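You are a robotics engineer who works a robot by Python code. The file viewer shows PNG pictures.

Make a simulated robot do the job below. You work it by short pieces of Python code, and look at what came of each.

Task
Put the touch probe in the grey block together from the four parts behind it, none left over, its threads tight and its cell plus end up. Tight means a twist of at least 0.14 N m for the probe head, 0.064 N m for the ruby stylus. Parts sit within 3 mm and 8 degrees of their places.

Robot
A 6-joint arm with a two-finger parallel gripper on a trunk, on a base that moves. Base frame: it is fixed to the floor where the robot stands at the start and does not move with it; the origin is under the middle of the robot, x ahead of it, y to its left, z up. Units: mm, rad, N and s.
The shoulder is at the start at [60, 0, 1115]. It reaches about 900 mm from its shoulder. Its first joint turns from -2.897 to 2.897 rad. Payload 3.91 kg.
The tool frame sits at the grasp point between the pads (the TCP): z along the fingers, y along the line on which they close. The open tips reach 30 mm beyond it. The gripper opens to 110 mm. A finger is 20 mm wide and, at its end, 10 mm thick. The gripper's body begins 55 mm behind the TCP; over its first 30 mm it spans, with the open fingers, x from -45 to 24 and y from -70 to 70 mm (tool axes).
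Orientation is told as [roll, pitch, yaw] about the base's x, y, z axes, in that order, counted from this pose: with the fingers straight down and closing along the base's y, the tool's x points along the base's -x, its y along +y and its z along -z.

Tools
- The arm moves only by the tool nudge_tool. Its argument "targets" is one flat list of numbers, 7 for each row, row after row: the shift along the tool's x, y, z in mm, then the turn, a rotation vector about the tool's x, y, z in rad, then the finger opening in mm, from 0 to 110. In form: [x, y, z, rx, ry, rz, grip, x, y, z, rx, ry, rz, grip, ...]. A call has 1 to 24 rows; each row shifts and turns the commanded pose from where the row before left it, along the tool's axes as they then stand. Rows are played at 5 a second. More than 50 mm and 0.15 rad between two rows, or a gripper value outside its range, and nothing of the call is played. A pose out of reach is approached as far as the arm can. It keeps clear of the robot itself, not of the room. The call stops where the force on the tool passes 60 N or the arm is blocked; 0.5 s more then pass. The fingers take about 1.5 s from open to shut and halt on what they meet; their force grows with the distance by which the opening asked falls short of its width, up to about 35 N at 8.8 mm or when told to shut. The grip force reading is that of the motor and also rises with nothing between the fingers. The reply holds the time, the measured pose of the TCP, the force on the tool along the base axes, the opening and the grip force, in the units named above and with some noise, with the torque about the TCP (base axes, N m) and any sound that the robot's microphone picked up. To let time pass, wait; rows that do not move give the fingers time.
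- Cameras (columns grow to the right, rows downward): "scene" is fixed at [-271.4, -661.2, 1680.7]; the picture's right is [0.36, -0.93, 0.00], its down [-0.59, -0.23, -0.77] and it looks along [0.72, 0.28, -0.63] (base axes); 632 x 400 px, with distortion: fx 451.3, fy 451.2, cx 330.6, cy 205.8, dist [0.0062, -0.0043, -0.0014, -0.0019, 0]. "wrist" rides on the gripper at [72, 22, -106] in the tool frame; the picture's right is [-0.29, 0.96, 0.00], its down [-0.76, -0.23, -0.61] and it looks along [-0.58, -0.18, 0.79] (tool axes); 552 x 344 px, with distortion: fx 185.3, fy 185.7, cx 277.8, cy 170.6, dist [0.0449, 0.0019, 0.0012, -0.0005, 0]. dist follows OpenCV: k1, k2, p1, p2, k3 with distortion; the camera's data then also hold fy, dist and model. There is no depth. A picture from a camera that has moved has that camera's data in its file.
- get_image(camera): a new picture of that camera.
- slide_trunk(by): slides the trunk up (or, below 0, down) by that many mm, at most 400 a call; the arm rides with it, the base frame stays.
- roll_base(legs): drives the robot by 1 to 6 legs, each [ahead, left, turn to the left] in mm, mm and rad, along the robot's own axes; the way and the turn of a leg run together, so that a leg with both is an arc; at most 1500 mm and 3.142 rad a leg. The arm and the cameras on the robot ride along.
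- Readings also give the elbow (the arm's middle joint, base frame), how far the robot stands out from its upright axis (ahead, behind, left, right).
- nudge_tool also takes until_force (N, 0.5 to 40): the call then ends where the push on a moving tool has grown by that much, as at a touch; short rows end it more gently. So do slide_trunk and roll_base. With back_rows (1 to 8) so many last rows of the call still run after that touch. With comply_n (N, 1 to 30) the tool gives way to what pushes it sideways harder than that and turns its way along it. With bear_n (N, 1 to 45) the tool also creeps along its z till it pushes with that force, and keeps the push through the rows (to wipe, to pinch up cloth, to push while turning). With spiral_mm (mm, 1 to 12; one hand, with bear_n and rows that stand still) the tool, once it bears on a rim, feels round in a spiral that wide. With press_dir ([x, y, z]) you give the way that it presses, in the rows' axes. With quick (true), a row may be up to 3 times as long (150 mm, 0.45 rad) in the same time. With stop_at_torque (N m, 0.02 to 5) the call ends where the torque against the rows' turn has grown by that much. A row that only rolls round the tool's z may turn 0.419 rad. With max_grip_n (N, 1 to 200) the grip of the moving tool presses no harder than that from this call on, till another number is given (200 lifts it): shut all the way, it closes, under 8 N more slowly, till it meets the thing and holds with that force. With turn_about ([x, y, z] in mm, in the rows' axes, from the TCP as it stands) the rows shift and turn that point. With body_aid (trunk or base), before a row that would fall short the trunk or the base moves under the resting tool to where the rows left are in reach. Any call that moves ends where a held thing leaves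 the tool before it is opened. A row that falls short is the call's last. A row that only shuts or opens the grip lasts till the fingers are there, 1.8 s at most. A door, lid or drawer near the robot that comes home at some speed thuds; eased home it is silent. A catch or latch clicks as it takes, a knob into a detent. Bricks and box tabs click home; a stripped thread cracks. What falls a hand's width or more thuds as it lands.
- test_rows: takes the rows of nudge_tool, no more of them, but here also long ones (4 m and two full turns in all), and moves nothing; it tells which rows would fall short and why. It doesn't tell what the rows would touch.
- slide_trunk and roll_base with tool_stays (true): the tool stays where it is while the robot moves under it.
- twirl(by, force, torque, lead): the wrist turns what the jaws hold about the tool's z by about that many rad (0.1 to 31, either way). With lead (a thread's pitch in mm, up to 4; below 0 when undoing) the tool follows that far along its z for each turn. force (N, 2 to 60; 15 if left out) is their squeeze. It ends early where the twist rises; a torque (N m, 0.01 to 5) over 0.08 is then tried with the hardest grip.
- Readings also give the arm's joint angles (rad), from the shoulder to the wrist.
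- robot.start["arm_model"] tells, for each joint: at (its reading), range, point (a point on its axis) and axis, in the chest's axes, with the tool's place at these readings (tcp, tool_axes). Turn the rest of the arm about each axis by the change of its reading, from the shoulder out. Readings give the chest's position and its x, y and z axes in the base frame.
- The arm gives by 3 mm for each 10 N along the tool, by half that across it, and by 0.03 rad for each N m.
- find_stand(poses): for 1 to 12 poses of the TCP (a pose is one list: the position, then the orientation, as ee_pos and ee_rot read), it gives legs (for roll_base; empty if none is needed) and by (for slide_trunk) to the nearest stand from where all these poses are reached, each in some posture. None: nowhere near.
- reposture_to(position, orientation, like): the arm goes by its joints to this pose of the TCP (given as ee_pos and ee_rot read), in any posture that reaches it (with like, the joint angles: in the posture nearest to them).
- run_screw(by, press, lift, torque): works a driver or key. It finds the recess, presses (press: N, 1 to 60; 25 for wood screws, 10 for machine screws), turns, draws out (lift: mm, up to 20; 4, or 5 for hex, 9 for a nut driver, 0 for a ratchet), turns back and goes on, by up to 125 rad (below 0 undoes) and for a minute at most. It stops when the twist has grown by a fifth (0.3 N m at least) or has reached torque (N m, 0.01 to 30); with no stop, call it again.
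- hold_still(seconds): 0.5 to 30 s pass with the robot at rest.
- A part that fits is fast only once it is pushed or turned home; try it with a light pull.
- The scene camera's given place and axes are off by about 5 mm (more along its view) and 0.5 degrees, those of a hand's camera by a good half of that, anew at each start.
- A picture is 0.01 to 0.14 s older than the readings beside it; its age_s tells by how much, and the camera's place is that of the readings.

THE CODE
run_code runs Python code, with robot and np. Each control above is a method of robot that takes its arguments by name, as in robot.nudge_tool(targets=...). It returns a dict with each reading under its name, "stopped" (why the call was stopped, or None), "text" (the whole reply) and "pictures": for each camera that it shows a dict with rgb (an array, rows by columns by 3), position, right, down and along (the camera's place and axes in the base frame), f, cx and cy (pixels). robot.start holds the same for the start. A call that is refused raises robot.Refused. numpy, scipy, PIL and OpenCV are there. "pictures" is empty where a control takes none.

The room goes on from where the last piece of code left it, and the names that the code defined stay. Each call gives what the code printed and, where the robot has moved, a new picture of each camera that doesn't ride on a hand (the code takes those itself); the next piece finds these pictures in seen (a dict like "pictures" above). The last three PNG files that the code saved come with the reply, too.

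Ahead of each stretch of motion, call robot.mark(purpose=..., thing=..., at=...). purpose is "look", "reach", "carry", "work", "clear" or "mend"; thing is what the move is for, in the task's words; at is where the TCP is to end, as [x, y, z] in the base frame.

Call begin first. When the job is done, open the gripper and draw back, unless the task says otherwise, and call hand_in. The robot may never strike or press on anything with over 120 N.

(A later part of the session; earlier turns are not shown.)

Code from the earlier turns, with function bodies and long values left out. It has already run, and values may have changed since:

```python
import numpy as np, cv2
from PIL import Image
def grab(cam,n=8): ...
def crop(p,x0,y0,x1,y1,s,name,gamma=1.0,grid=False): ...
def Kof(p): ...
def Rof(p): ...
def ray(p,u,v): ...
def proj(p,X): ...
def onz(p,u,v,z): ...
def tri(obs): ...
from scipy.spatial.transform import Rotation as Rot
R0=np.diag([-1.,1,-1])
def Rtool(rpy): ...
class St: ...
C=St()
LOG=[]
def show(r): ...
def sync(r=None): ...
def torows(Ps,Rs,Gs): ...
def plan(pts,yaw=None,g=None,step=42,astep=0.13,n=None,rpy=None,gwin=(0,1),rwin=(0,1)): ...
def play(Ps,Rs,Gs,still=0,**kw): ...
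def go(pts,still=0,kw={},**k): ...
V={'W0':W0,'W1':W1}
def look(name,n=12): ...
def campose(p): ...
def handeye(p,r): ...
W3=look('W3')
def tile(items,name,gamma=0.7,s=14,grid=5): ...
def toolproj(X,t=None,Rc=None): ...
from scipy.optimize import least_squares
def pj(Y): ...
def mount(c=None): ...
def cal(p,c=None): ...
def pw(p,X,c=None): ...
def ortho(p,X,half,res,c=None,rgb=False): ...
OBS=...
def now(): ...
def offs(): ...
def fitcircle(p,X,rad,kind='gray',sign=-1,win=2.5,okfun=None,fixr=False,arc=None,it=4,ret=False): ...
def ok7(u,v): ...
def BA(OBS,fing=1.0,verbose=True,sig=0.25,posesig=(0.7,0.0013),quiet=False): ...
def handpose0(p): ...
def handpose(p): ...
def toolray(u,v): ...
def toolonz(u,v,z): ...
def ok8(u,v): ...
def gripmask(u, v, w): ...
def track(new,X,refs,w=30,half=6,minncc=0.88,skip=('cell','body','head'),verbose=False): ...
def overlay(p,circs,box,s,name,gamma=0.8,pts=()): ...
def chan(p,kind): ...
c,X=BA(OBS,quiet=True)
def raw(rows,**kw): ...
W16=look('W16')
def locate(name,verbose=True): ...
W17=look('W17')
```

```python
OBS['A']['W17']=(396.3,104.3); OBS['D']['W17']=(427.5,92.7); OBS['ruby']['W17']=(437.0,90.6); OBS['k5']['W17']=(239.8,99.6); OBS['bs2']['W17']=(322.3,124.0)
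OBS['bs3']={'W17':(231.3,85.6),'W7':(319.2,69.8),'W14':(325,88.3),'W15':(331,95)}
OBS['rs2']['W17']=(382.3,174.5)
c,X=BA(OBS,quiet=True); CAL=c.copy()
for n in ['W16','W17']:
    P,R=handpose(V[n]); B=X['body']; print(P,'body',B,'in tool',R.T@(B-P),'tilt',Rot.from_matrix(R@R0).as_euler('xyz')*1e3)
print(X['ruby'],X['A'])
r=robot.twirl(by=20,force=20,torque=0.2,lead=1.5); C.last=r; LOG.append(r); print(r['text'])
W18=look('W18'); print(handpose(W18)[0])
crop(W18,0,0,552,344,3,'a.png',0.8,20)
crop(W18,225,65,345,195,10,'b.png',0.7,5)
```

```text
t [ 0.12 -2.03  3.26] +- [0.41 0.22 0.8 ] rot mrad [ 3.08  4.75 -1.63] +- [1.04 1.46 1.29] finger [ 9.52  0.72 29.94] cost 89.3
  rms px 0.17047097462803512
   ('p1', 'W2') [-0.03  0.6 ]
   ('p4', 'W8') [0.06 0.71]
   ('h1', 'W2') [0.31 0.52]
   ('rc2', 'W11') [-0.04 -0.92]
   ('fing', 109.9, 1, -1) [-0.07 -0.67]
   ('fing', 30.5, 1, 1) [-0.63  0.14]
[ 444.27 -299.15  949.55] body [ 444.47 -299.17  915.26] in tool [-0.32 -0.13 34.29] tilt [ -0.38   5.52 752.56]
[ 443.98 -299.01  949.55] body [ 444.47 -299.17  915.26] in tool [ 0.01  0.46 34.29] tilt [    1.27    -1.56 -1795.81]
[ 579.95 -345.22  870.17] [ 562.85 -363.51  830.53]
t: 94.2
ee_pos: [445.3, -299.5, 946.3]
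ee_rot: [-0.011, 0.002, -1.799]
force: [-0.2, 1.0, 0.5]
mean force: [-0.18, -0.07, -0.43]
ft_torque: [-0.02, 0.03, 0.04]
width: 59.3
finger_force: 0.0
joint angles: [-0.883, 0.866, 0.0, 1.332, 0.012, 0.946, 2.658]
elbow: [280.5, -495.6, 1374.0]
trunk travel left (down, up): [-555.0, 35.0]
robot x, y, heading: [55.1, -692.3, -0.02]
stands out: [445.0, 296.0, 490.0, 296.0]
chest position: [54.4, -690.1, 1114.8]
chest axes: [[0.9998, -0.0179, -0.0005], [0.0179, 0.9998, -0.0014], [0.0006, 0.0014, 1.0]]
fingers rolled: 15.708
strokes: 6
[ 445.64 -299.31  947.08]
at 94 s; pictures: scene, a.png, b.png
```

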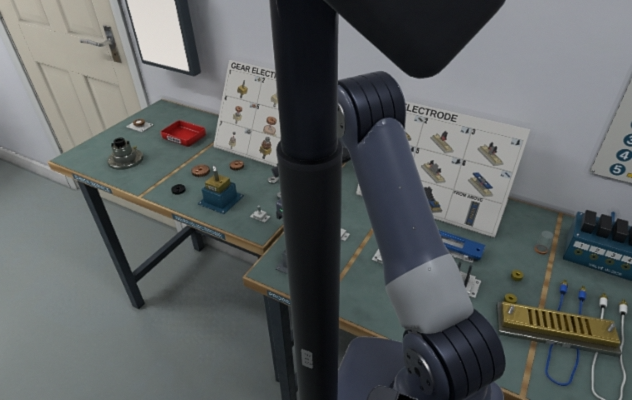

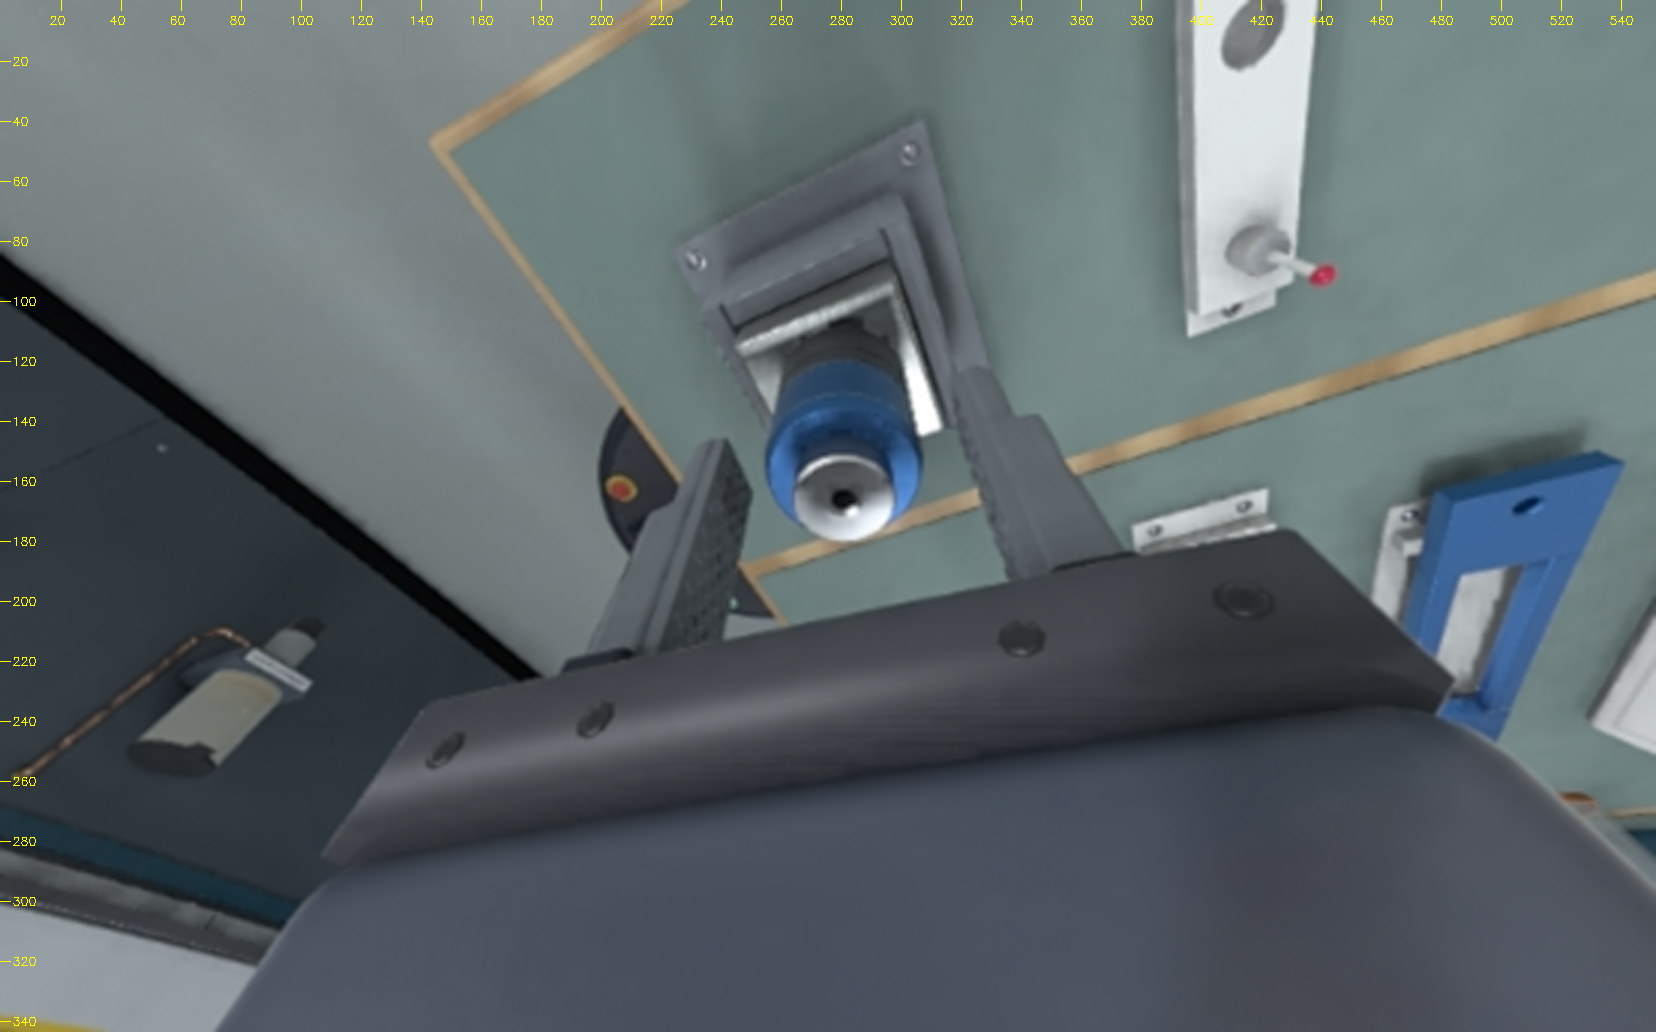

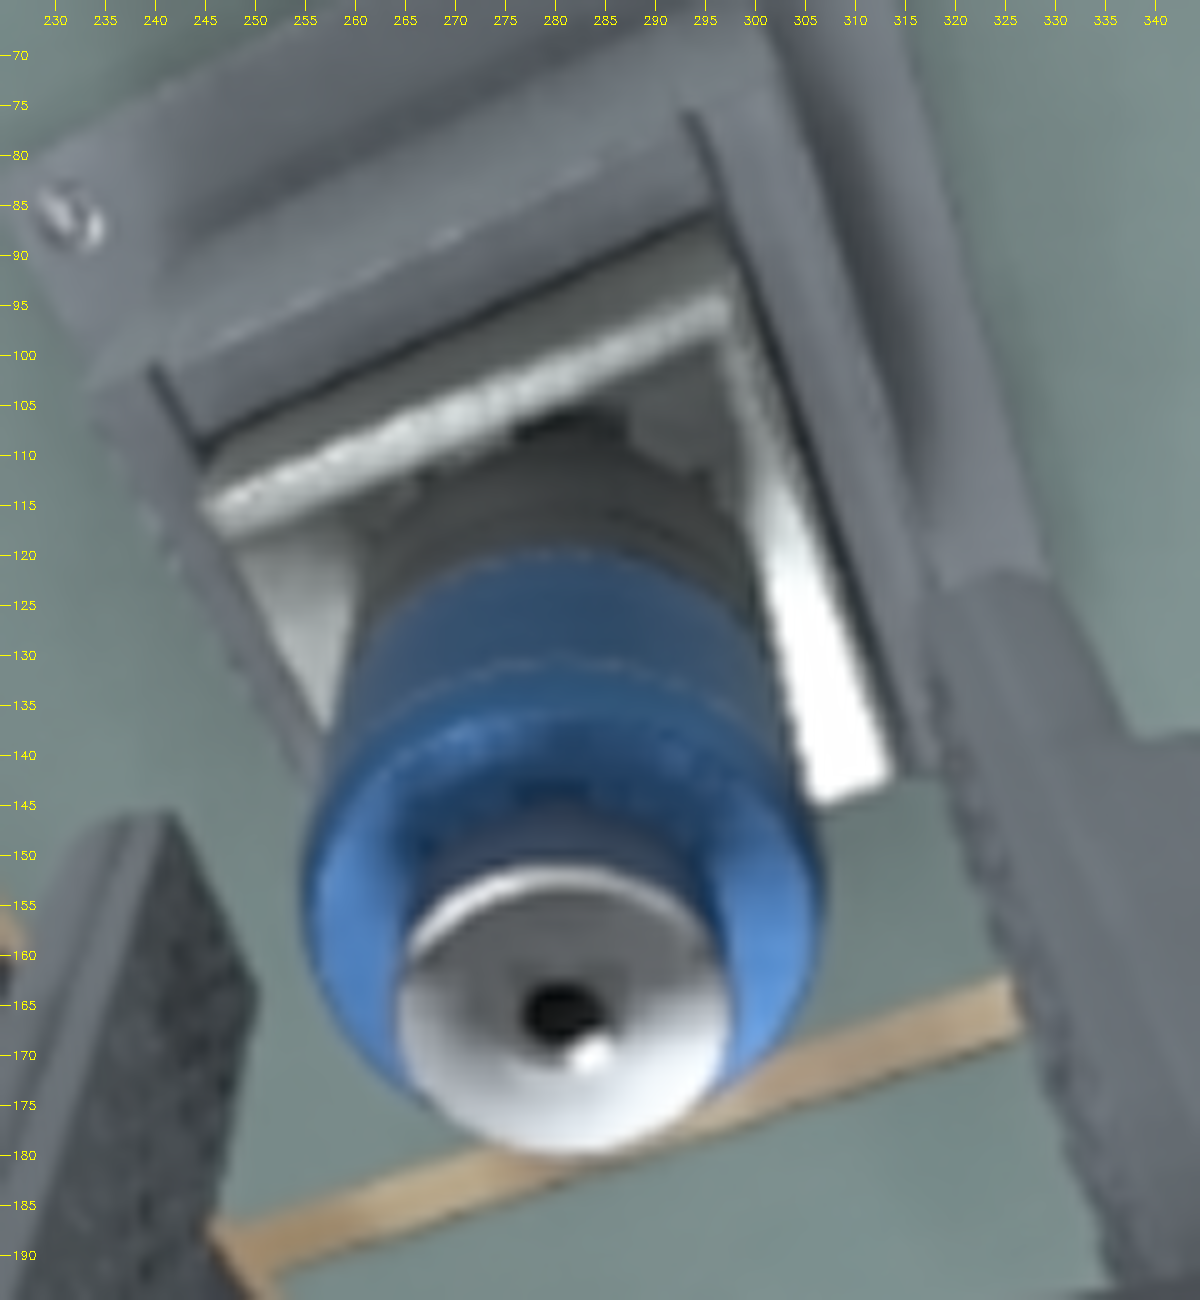

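```python
track('W18',X,['W17'],59,skip=('cell','body','head','pin')); P,R=locate('W18')
B=X['body']
def axis_z(p,uv):
    o,d=ray(cal(p),*uv); s=((B[:2]-o[:2])@d[:2])/(d[:2]@d[:2]); q=o+d*s; return q[2],np.linalg.norm(q[:2]-B[:2])
for n in ['W16','W17','W18']:
    p=V[n]; z=handpose(p)[0][2]-0.7
    h=fitcircle(p,[B[0],B[1],z],12.1,'R',-1,arc=[(-30,30),(130,230)],fixr=True); print(n,'top z',axis_z(p,h[2]))
r=robot.twirl(by=9,force=20,torque=0.2,lead=1.25); C.last=r; LOG.append(r); print(r['stopped']); print(r['text'])
W19=look('W19'); print(handpose(W19)[0])
crop(W19,225,65,345,195,10,'b.png',0.7,5)
```

```text
W18 tracked 7
W18 n 7 P [ 444.7  -299.03  946.8 ] rpy [   -8.93     0.48 -1799.48] body in tool [-0.2   0.08 31.54]
circle [ 443.69 -299.12  948.85] r 12.10 n 42 rms 0.29 uv [281.56 165.84]
W16 top z (np.float64(947.91741868127), np.float64(0.40406708675417535))
circle [ 444.26 -298.67  948.85] r 12.10 n 42 rms 0.19 uv [281.24 165.91]
W17 top z (np.float64(948.371187621883), np.float64(0.41700872732686506))
circle [ 444.63 -298.79  946.1 ] r 12.10 n 42 rms 0.14 uv [280.88 166.23]
W18 top z (np.float64(945.5426895109413), np.float64(0.045784437377943195))
the twist at the wrist rose to the torque asked for
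t: 114.6
ee_pos: [444.4, -300.6, 946.8]
ee_rot: [0.005, 0.002, 0.779]
force: [-0.1, -0.2, 0.9]
mean force: [-0.46, 0.18, -0.07]
ft_torque: [0.02, 0.0, 0.03]
width: 59.9
finger_force: 0.2
joint angles: [-0.885, 0.862, 0.0, 1.335, 0.007, 0.944, 0.087]
elbow: [281.3, -497.7, 1376.0]
trunk travel left (down, up): [-555.0, 35.0]
robot x, y, heading: [55.1, -692.3, -0.02]
stands out: [442.0, 296.0, 455.0, 296.0]
chest position: [54.4, -690.1, 1114.8]
chest axes: [[0.9998, -0.0179, -0.0005], [0.0179, 0.9998, -0.0014], [0.0006, 0.0014, 1.0]]
fingers rolled: 0.384
strokes: 2
stopped: the twist at the wrist rose to the torque asked for
[ 445.01 -300.87  946.86]
at 115 s; pictures: scene, b.png
```

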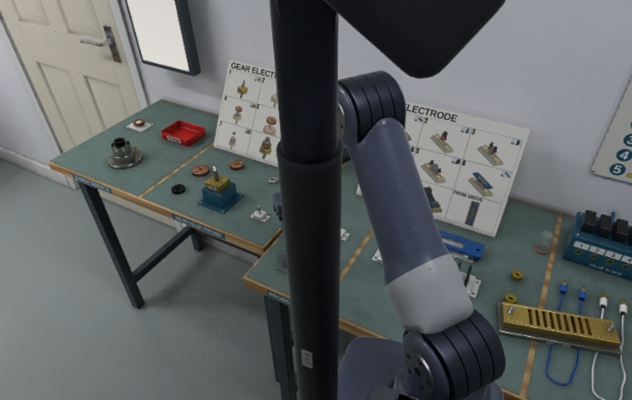

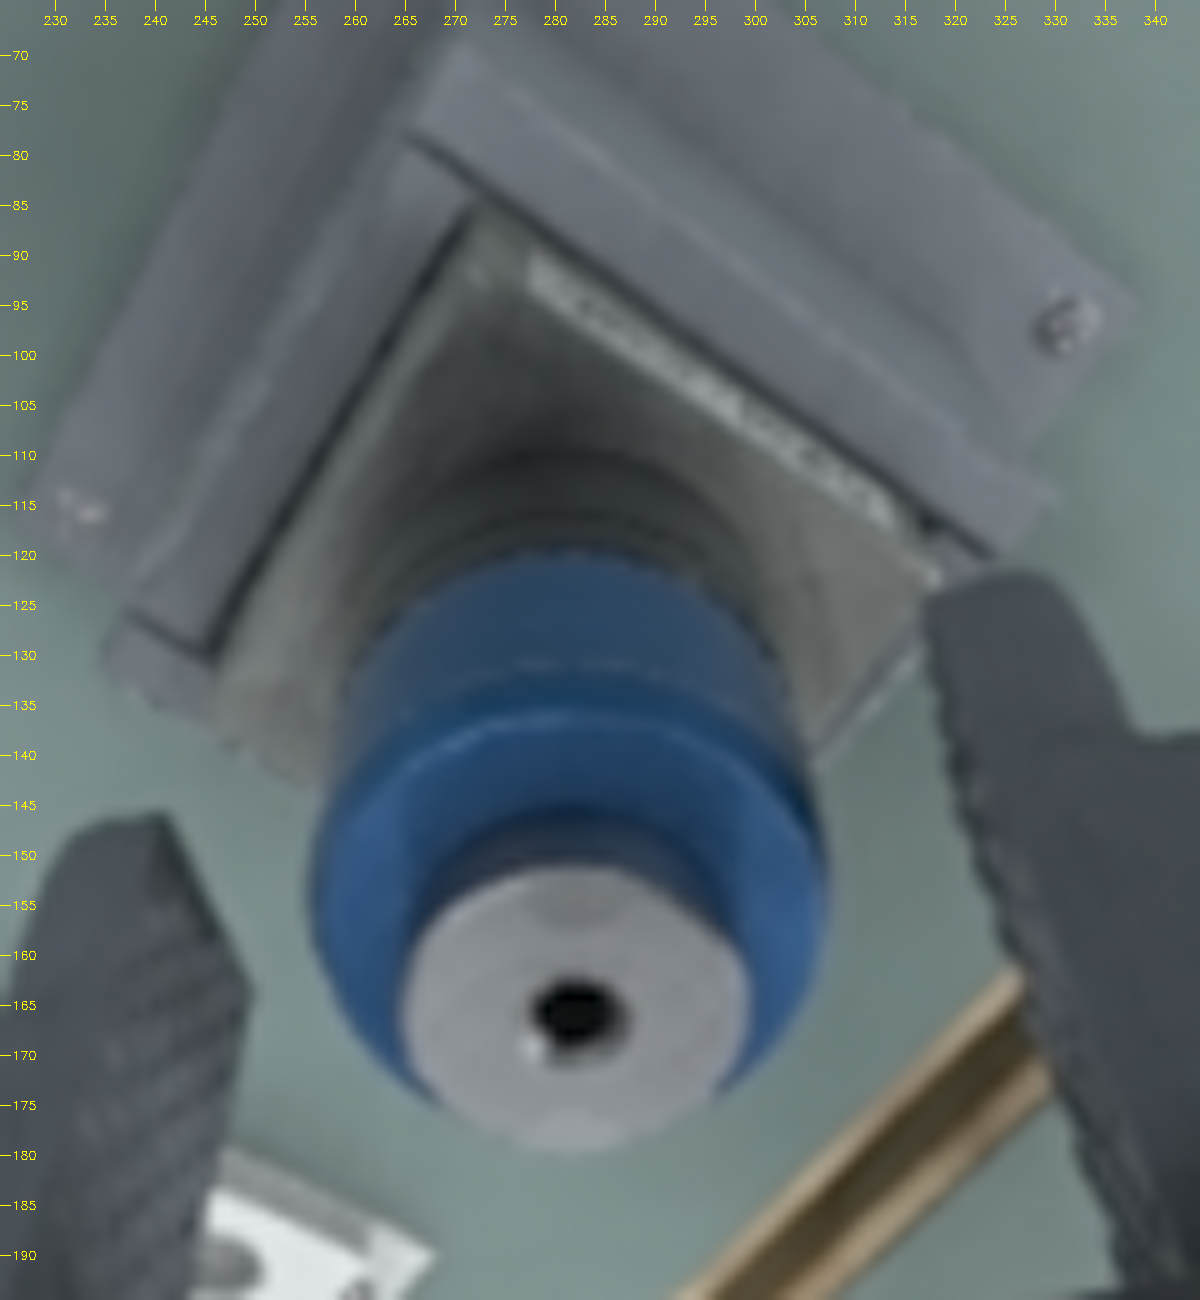

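```python
track('W19',X,['W16','W15','W14'],59,skip=('cell','body','head','pin')); P,R=locate('W19')
h19=fitcircle(W19,[B[0],B[1],945.5],12.1,'R',-1); print(axis_z(W19,h19[2]))
C.p=P+np.array([0.6,0,-0.4]); C.R=Rtool([0.001,0.002,0.779]); C.g=60.
robot.mark(purpose='reach',thing='ruby stylus',at=[580,-345,898])
p0=C.p.copy()
r=go([p0+[0,0,28],[490,-314,992],[560,-339,955],[580.6,-345.2,898]],yaw=0.78,g=34,step=30,still=2,gwin=(0.25,0.9))
W20=look('W20'); print(handpose(W20)[0])
crop(W20,0,0,552,344,3,'a.png',0.8,20)
crop(W20,235,90,325,180,13,'b.png',1.0,5)
```

```text
W19 tracked 11
W19 n 11 P [ 444.11 -299.67  947.3 ] rpy [  5.24   0.75 777.25] body in tool [-0.63 -0.06 32.04]
circle [ 444.34 -298.9   945.5 ] r 11.94 n 72 rms 0.25 uv [281.92 166.17]
(np.float64(945.5319785036057), np.float64(0.2967608372350298))
{'stopped': None, 't': 117.3, 'ee_pos': [582.4, -346.5, 898.2], 'ee_rot': [0.005, 0.0, 0.78], 'force': [-0.5, 0.1, 0.4], 'ft_torque': [0.01, -0.01, 0.0], 'width': 34.0, 'finger_force': 0.0, 'joint angles': [-0.654, 1.1, 0.0, 1.028, 0.007, 1.014, -0.15]}
  >> ['mean force: [0.18, 0.23, -0.01]', "joints allow a turn about the tool's z of: [3.142, -2.793]"]
  cmd [580.6, -345.2, 898.0] meas-cmd [1.8, -1.3, 0.2] rot err [0.0036, 0.0035, -0.0]
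[ 580.68 -346.24  898.36]
at 117 s; pictures: scene, a.png, b.png
```

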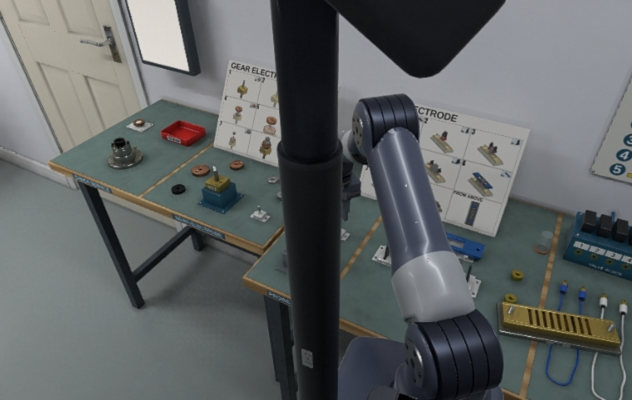

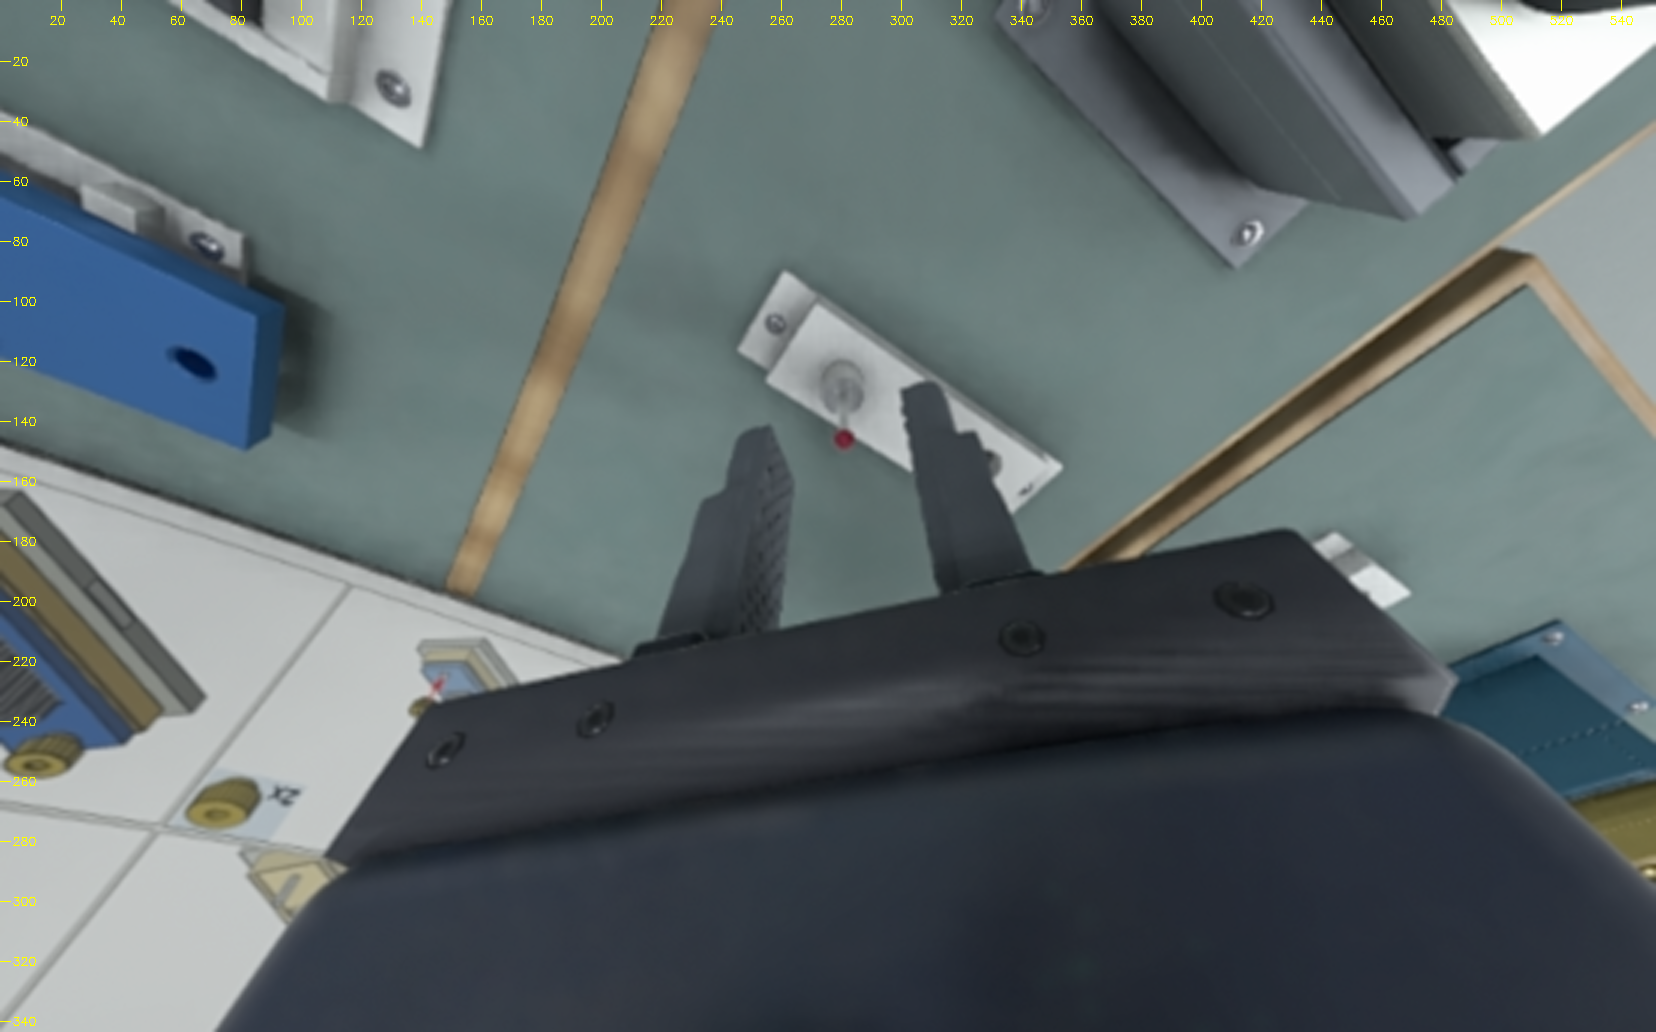

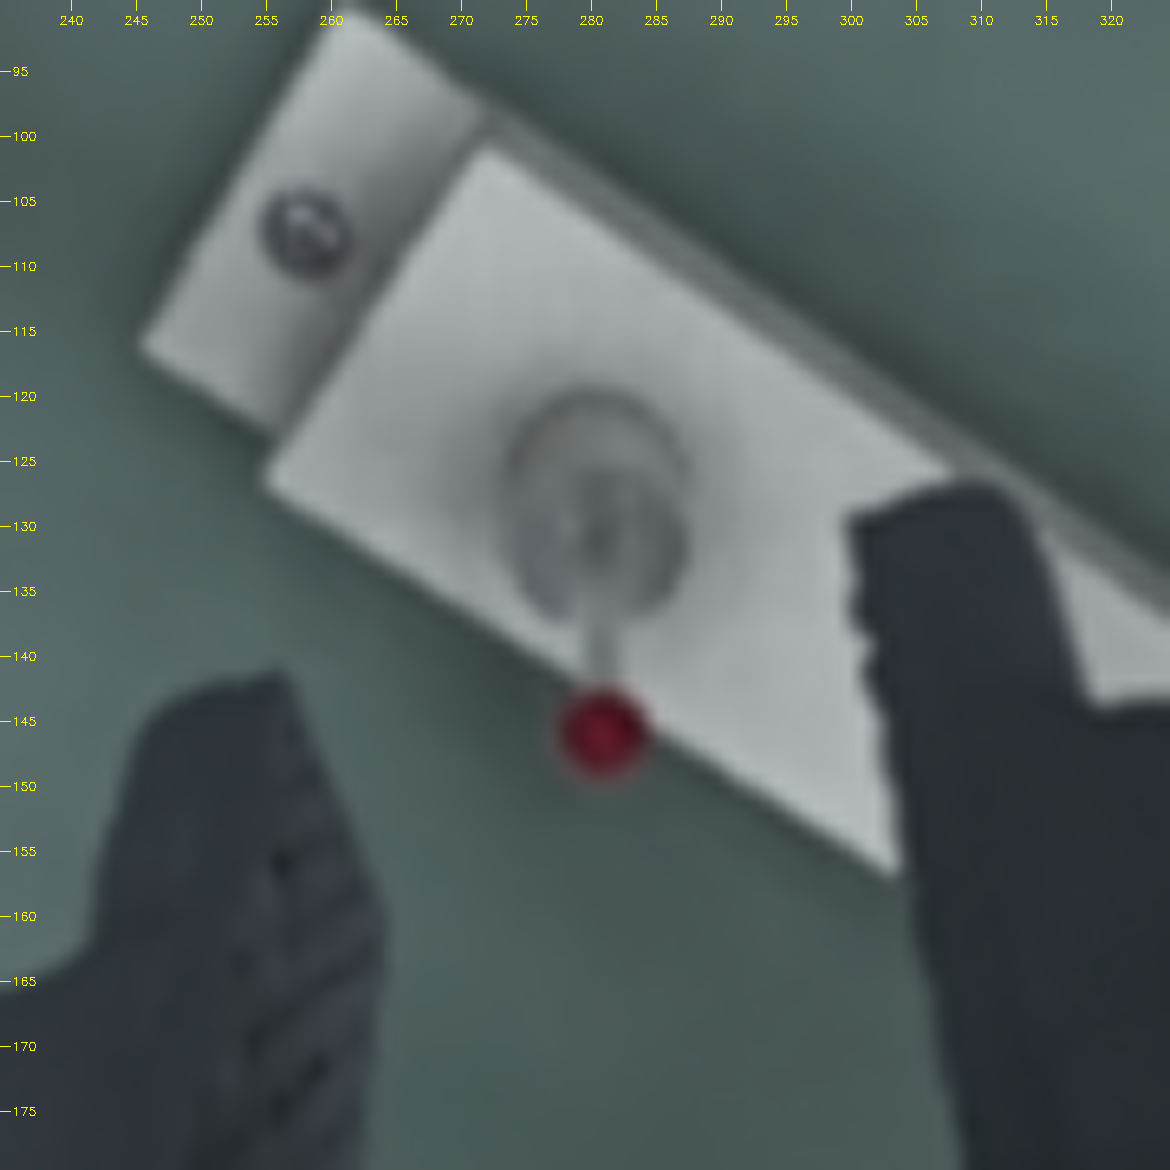

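```python
track('W20',X,['W3','W4','W14','W7'],34,skip=('cell','body','head','pin','k1','k4','k5','ruby'))
def blob(p,u,v,kind='red',rad=8):
    a=chan(p,kind); y0,x0=int(v)-rad,int(u)-rad; s=a[y0:y0+2*rad+1,x0:x0+2*rad+1]; w=np.clip((s-0.3*s.max())/(0.4*s.max()),0,1); yy,xx=np.mgrid[:s.shape[0],:s.shape[1]]
    return (x0+(w*xx).sum()/w.sum(),y0+(w*yy).sum()/w.sum())
for n,uv in list(OBS['ruby'].items())+[('W20',(280.8,146))]:
    b=blob(V[n],*uv); print(n,uv,np.round(b,2)); OBS['ruby'][n]=b
c,X=BA(OBS,quiet=True); CAL=c.copy()
P,R=handpose(W20); Y=X['ruby']; print(P,'ruby',Y,'in tool',R.T@(Y-P),'tilt',Rot.from_matrix(R@R0).as_euler('xyz')*1e3,'rack',X['A'][2],X['D'][2],'body',X['body'])
zr=X['A'][2]
circs=[([Y[0],Y[1],zr],7),([Y[0],Y[1],zr+11],7),(Y,3)]
a=overlay(W20,circs,(260,110,305,155),14,None,1.0); b=overlay(W17,circs,(400,60,445,105),14,None,1.0); d=overlay(W3,circs,(185,78,230,123),14,None,1.0)
Image.fromarray(np.hstack([a,b,d])).save('a.png')
```

```text
W20 tracked 7
W0 (120.9, 191.5) [119.13 192.24]
W1 (347.4, 110) [347.71 109.75]
W2 (275, 157.6) [275.02 157.93]
W3 (197.1, 111.2) [197.2  111.42]
W4 (217.1, 89.7) [216.98  89.67]
W14 (209.7, 180.3) [209.68 180.29]
W17 (437.0, 90.6) [437.3   90.66]
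W18 (np.float64(440.33694679442453), np.float64(91.412885413649)) [440.71  91.41]
W20 (280.8, 146) [280.96 146.04]
t [-0.09 -2.04  3.68] +- [0.36 0.2  0.73] rot mrad [ 3.2   4.57 -1.32] +- [0.94 1.29 1.28] finger [ 9.49  0.6  29.94] cost 114.7
  rms px 0.19889197743107903
   ('ruby', 'W0') [ 1.81 -0.98]
   ('p1', 'W2') [-0.02  0.61]
   ('p4', 'W8') [0.06 0.7 ]
   ('h1', 'W2') [0.32 0.68]
   ('k5', 'W2') [ 0.51 -0.32]
   ('rc2', 'W11') [-0.05 -0.89]
   ('fing', 109.9, 1, -1) [-0.01 -0.7 ]
   ('fing', 30.5, 1, 1) [-0.72  0.15]
[ 580.91 -345.58  897.76] ruby [ 580.26 -345.42  869.93] in tool [ 0.35  0.38 27.83] tilt [  6.79  -0.01 786.09] rack 830.1741007463257 830.3211098840125 body [ 444.82 -299.33  914.79]
at 117 s; pictures: a.png
```

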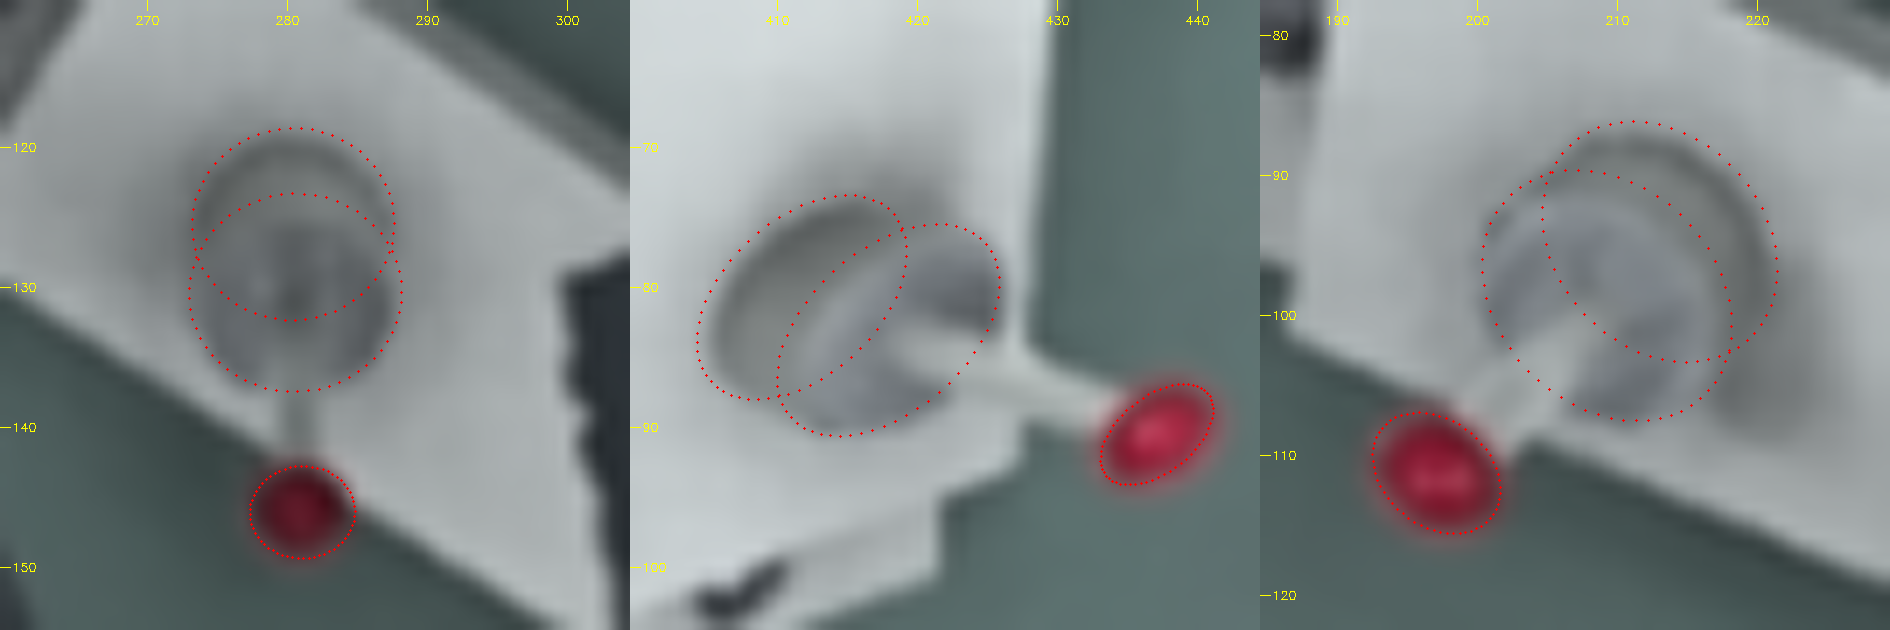

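```python
OBS['ruby']['W0']=(120.9,191.5)
robot.mark(purpose='reach',thing='ruby stylus',at=[580,-345,863])
C.R=Rot.from_rotvec([0.003,0.003,0]).as_matrix()@C.R   # the commanded pose leans by about this much
r=go([C.p+[-0.6,0.15,-34.4]],yaw=0.78,g=23,step=10,still=2)
W21=look('W21'); track('W21',X,['W20','W4','W3'],23,skip=('cell','body','head','pin','k1','k4','k5','ruby'))
OBS['ruby']['W21']=blob(W21,*pw(W21,X['ruby'])[0]); P,R=locate('W21'); print('ruby in tool',R.T@(Y-P),'hub',R.T@(np.array([Y[0],Y[1],836])-P), toolonz(*OBS['ruby']['W21'],(R.T@(Y-P))[2]))
crop(W21,240,110,320,195,13,'b.png',0.9,5)
```

```text
{'stopped': None, 't': 119.7, 'ee_pos': [580.7, -347.1, 864.5], 'ee_rot': [0.002, -0.002, 0.785], 'force': [0.3, 0.1, -0.1], 'ft_torque': [-0.01, -0.02, 0.02], 'width': 23.6, 'finger_force': 0.1, 'joint angles': [-0.654, 1.157, 0.0, 1.026, 0.003, 0.955, -0.148]}
  >> ['mean force: [-0.36, 0.08, -0.3]', "joints allow a turn about the tool's z of: [3.142, -2.793]"]
  cmd [580.0, -345.05, 863.6] meas-cmd [0.7, -2.05, 0.9] rot err [0.0028, -0.0, 0.005]
W21 tracked 7
W21 n 8 P [ 579.86 -345.97  864.27] rpy [  3.74  -2.54 784.94] body in tool [ 62.44 128.63 -50.19]
ruby in tool [-0.68  0.13 -5.66] hub [-0.6   0.   28.28] [-0.57  0.02 -5.66]
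at 120 s; pictures: scene, b.png
```

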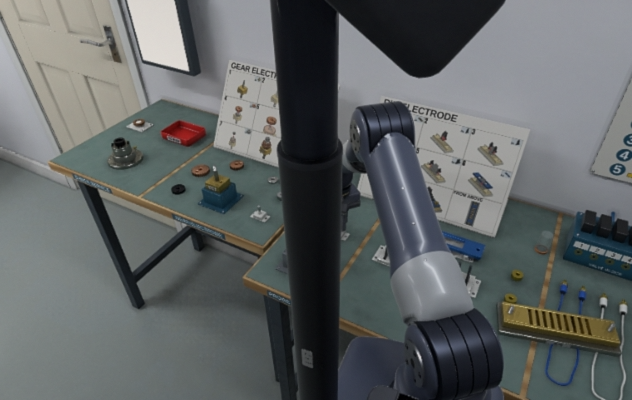

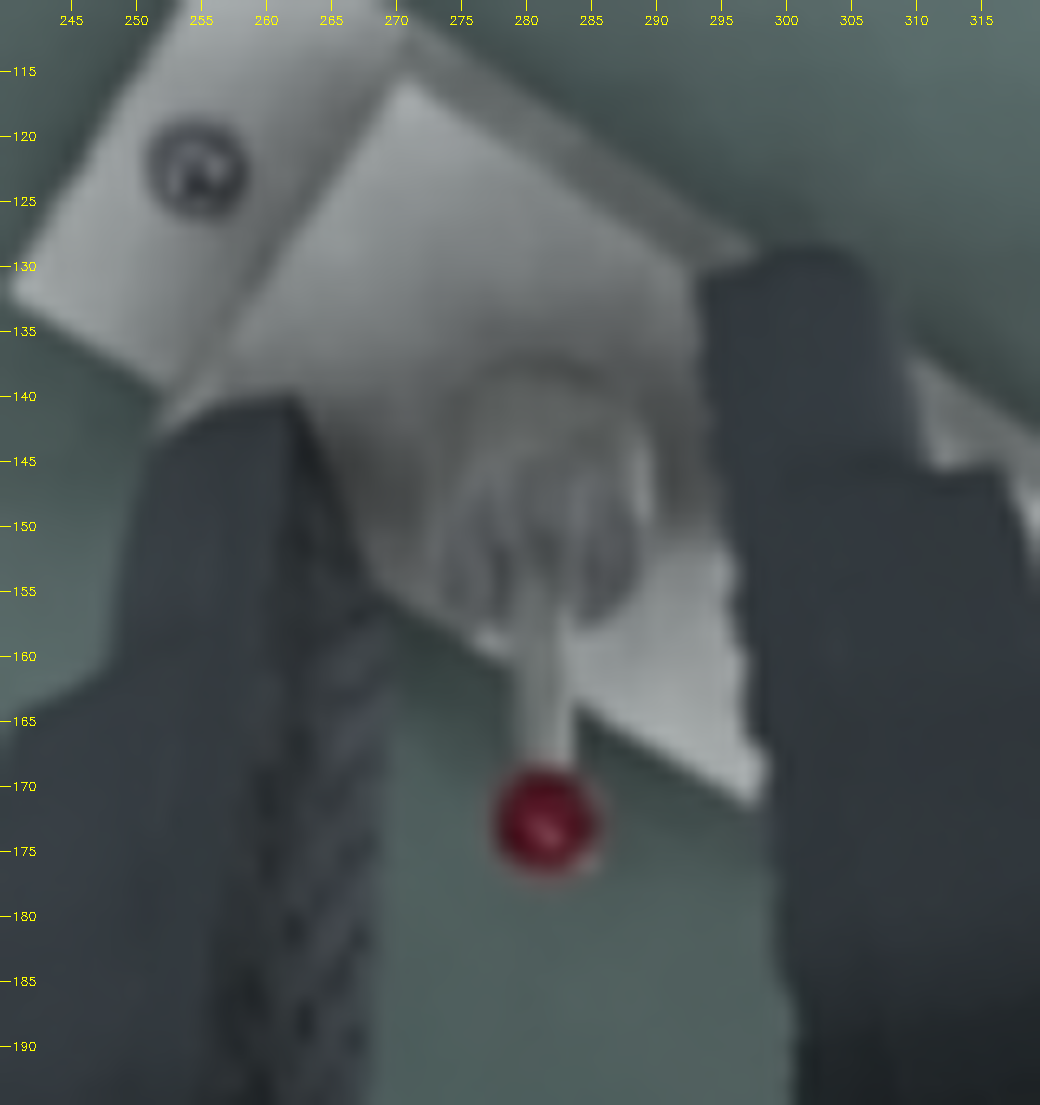

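```python
p1=C.p+R@np.array([-0.55,0,1.1])
r=play([p1,p1,p1],[C.R]*3,[19,16,0],still=1,max_grip_n=20)
W22=look('W22'); track('W22',X,['W21','W20'],14,skip=('cell','body','head','pin','k1','k4','k5','ruby'))
P,R=locate('W22'); rb=blob(W22,*pw(W22,X['ruby'])[0]); print('ruby in tool',R.T@(Y-P),'hub',R.T@(np.array([Y[0],Y[1],836])-P), toolonz(*rb,(R.T@(Y-P))[2]),rb)
crop(W22,240,110,320,195,13,'b.png',0.8,5)
```

```text
{'stopped': None, 't': 121.1, 'ee_pos': [580.1, -345.0, 864.7], 'ee_rot': [-0.003, -0.002, 0.783], 'force': [-0.2, 0.6, 0.6], 'ft_torque': [0.01, 0.01, 0.0], 'width': 12.3, 'finger_force': 17.5, 'joint angles': [-0.658, 1.162, 0.0, 1.019, 0.0, 0.956, -0.143]}
  >> ['mean force: [0.09, -0.14, 0.18]', "joints allow a turn about the tool's z of: [3.142, -2.793]"]
  cmd [580.39, -344.66, 862.5] meas-cmd [-0.29, -0.34, 2.2] rot err [-0.0007, -0.0035, 0.003]
W22 tracked 7
W22 n 7 P [ 580.53 -344.53  862.97] rpy [  0.45  -2.94 786.37] body in tool [ 63.72 128.01 -51.95]
ruby in tool [ 0.81 -0.44 -6.97] hub [ 0.91 -0.46 26.96] [ 1.1  -0.03 -6.97] (np.float64(280.70968355936236), np.float64(172.14230311682132))
at 121 s; pictures: scene, b.png
```

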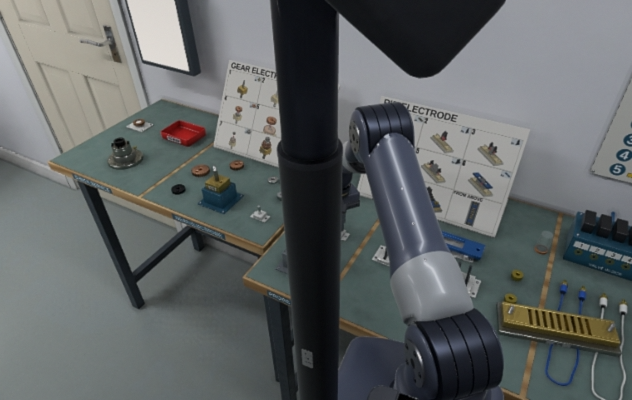

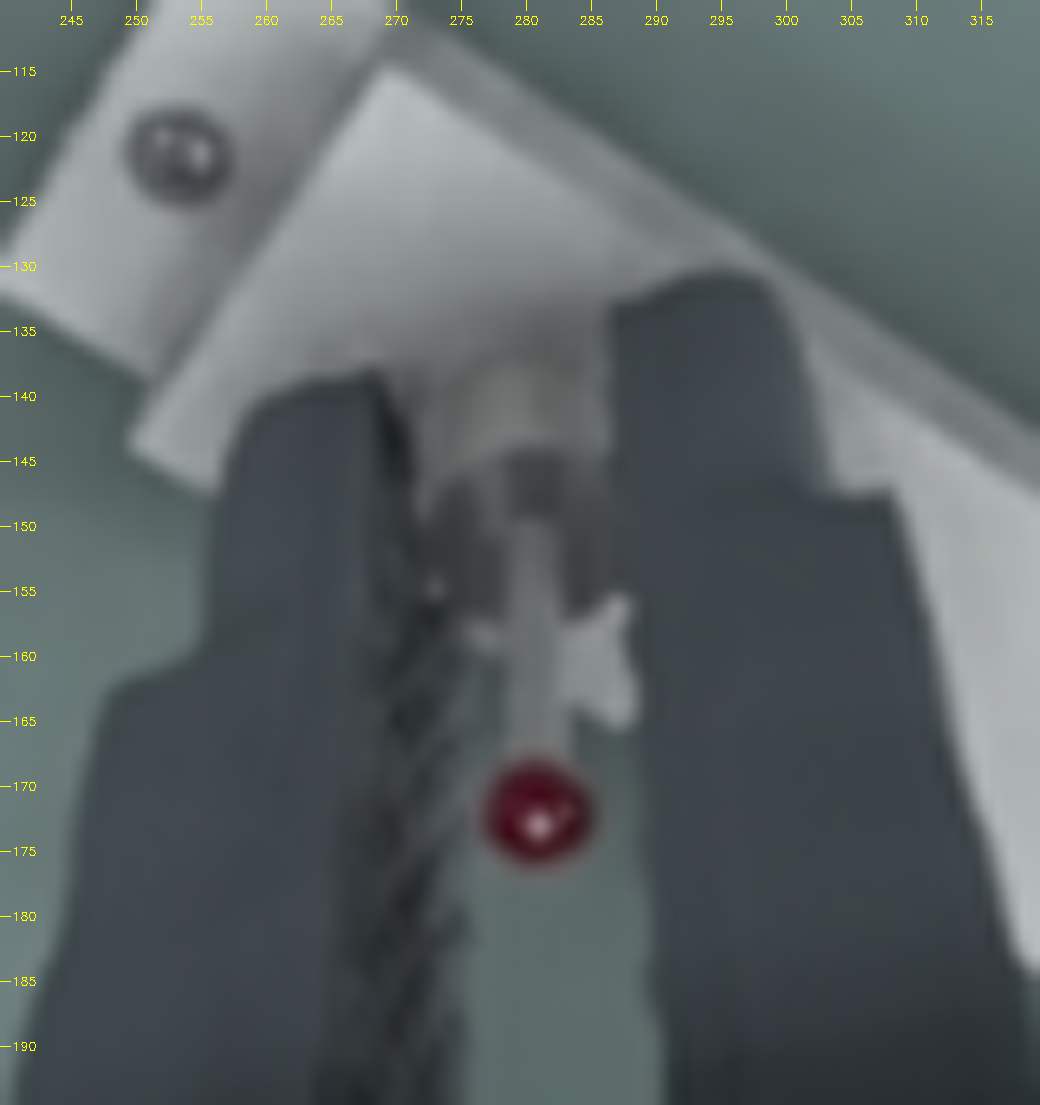

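```python
robot.mark(purpose='carry',thing='ruby stylus',at=[445,-299,994])
B=X['body']; ecc=np.array([1.0,-0.05,0])
p0=C.p.copy(); R_=C.R.copy()
pre=[p0+[0,0,3],p0+[0,0,10],p0+[0,0,24]]
C.p=pre[-1]
tg=np.array([B[0],B[1],994])-R_@ecc+[0.6,0,-0.4]
Ps,Rs,Gs=plan([p0+[-6,2,75],[520,-325,998],[470,-308,1001],tg],yaw=0.78,step=30)
C.p=p0
r=play(pre+Ps,[R_]*3+Rs,[0]*3+Gs,still=2)
W23=look('W23'); track('W23',X,['W14','W7','W15'],14,skip=('cell','body','head','pin','ruby')); P,R=locate('W23')
print(blob(W23,280.7,172))
crop(W23,235,90,325,190,12,'b.png',0.8,5)
```

```text
{'stopped': None, 't': 124.1, 'ee_pos': [445.9, -300.1, 994.9], 'ee_rot': [-0.003, -0.002, 0.783], 'force': [0.3, 0.0, 0.1], 'ft_torque': [0.01, -0.01, 0.01], 'width': 12.3, 'finger_force': 17.9, 'joint angles': [-0.887, 0.784, 0.0, 1.309, 0.0, 1.047, 0.086]}
  >> ['mean force: [-0.28, 0.47, -0.25]', "joints allow a turn about the tool's z of: [2.793, -2.967]"]
  cmd [446.09, -298.59, 993.6] meas-cmd [-0.19, -1.51, 1.3] rot err [-0.0007, -0.0035, 0.003]
W23 tracked 13
W23 n 13 P [ 445.78 -299.52  994.95] rpy [ -0.45  -1.51 785.54] body in tool [ 0.67  0.85 80.16]
(np.float64(280.5423827402041), np.float64(172.1195600444186))
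at 124 s; pictures: scene, b.png
```

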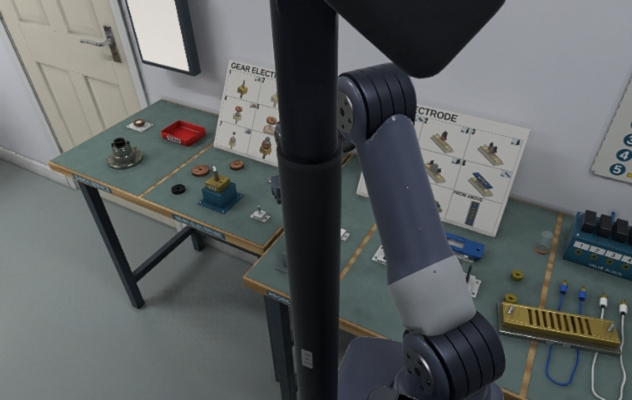

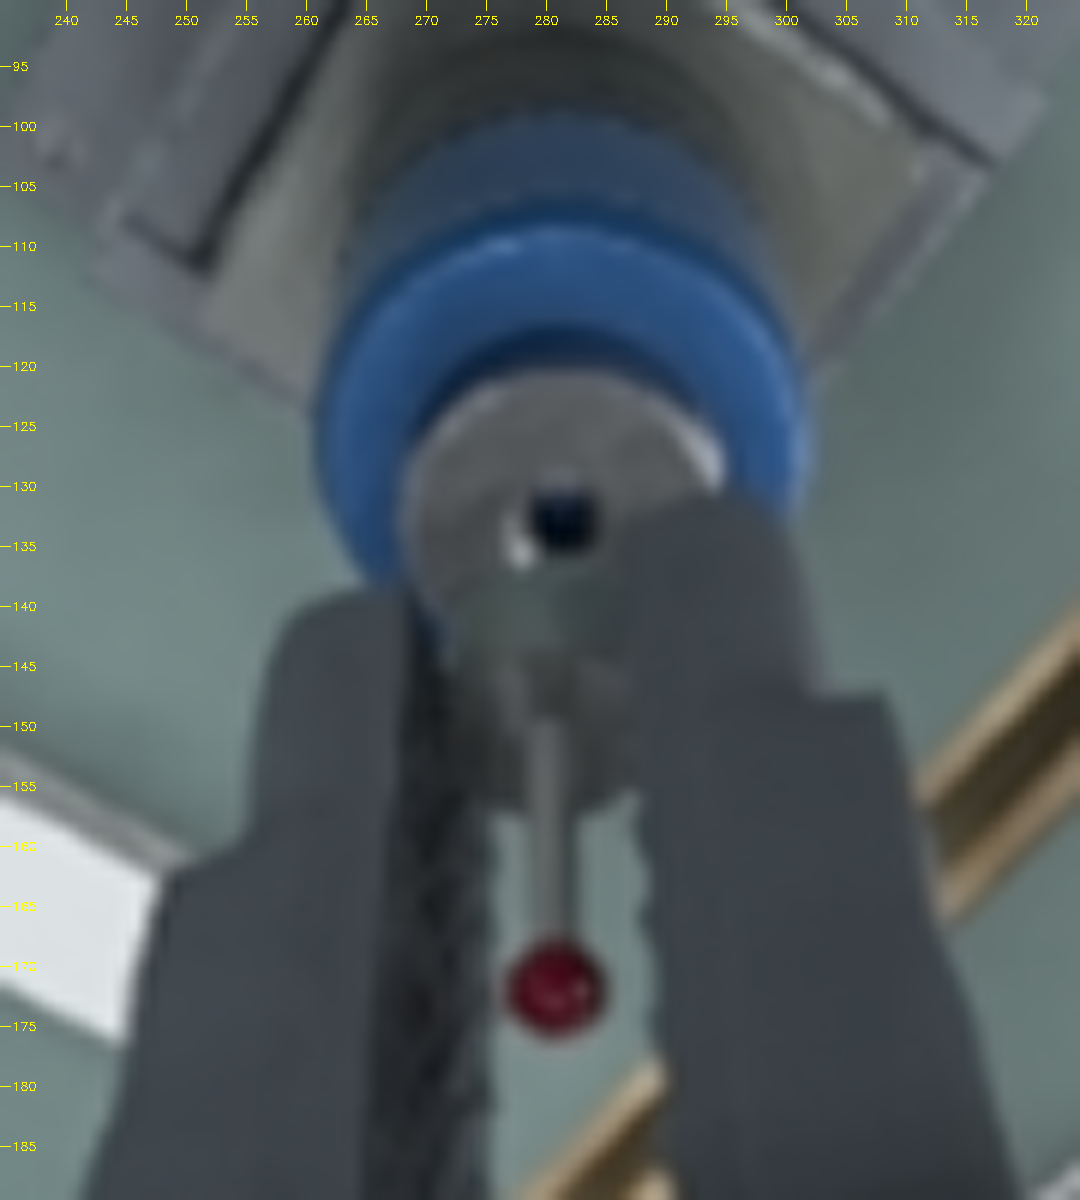

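```python
h23=fitcircle(W23,[B[0],B[1],945],12.0,'R',-1,arc=[(-95,75)]) 
h23b=fitcircle(W23,[B[0],B[1],945],12.0,'blue',1,arc=[(-95,75)]) 
h19=fitcircle(W19,[B[0],B[1],945],12.0,'blue',1) 
OBS['htop']={'W19':h19[2],'W23':h23b[2],'W18':fitcircle(W18,[B[0],B[1],945],12.0,'R',-1,arc=[(-30,30),(130,230)],fixr=True)[2]}
c,X=BA(OBS,quiet=True,verbose=False); CAL=c.copy()
P,R=handpose(W23); T=X['htop']; B=X['body']; print(P,'htop',T,'body',B,'in tool',R.T@(T-P),R.T@(B-P))
P22,R22=handpose(W22); Y=X['ruby']; zz=(R22.T@(Y-P22))[2]; print('ruby in hand',toolonz(280.54,172.12,zz),'hub',R22.T@(np.array([Y[0],Y[1],831])-P22))
```

```text
circle [ 445.18 -298.84  945.  ] r 12.68 n 41 rms 0.29 uv [281.56 133.93]
circle [ 446.66 -297.52  945.  ] r 14.67 n 43 rms 0.53 uv [282.05 135.9 ]
circle [ 444.56 -299.28  945.  ] r 12.17 n 72 rms 0.28 uv [281.74 165.93]
circle [ 444.5  -299.59  945.  ] r 12.00 n 42 rms 0.14 uv [280.89 166.25]
t [ 0.1  -2.08  3.46] +- [0.36 0.19 0.74] rot mrad [ 2.8   4.18 -1.47] +- [0.84 1.18 1.28] finger [ 9.51  0.67 29.94] cost 136.3
  rms px 0.20183134458452617
[ 445.57 -299.53  994.88] htop [ 444.56 -298.85  945.79] body [ 444.64 -299.18  915.1 ] in tool [ 0.36  1.24 49.09] [ 0.63  0.97 79.77]
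ruby in hand [ 1.1  -0.19 -6.94] hub [ 1.06 -0.54 32.1 ]
at 124 s; pictures: none, as the robot has not moved
```

```python
h23=fitcircle(W23,[B[0],B[1],945.3],12.15,'R',-1,arc=[(-95,75)],fixr=True,win=1.5) 
h19=fitcircle(W19,[B[0],B[1],945.3],12.15,'R',-1,win=1.5) 
OBS['htop']['W23']=h23[2]; OBS['htop']['W19']=h19[2]
c,X=BA(OBS,quiet=True,verbose=False); CAL=c.copy()
P,R=handpose(W23); T=X['htop']; B=X['body']; print(P,'htop',T,'body',B,'in tool',R.T@(T-P),R.T@(B-P),'hole',toolonz(281.3,133.3,(R.T@(T-P))[2]))
P22,R22=handpose(W22); Y=X['ruby']; zz=(R22.T@(Y-P22))[2]; print('ruby in hand',toolonz(280.54,172.12,zz),'hub',R22.T@(np.array([Y[0],Y[1],831])-P22))
```

```text
circle [ 444.36 -299.31  945.3 ] r 12.15 n 42 rms 0.28 uv [281.46 133.29]
circle [ 444.77 -298.65  945.3 ] r 11.99 n 72 rms 0.25 uv [281.93 166.16]
t [ 0.05 -2.08  3.48] +- [0.36 0.19 0.74] rot mrad [ 2.87  4.43 -1.53] +- [0.82 1.17 1.27] finger [ 9.51  0.66 29.94] cost 126.8
  rms px 0.18148688421896997
[ 445.66 -299.3   995.05] htop [ 444.38 -299.11  945.55] body [ 444.64 -299.17  915.09] in tool [ 0.86  1.08 49.5 ] [ 0.78  0.86 79.95] hole [ 0.91  0.93 49.5 ]
ruby in hand [ 1.11 -0.18 -6.95] hub [ 1.05 -0.54 32.06]
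at 124 s; pictures: none, as the robot has not moved
```

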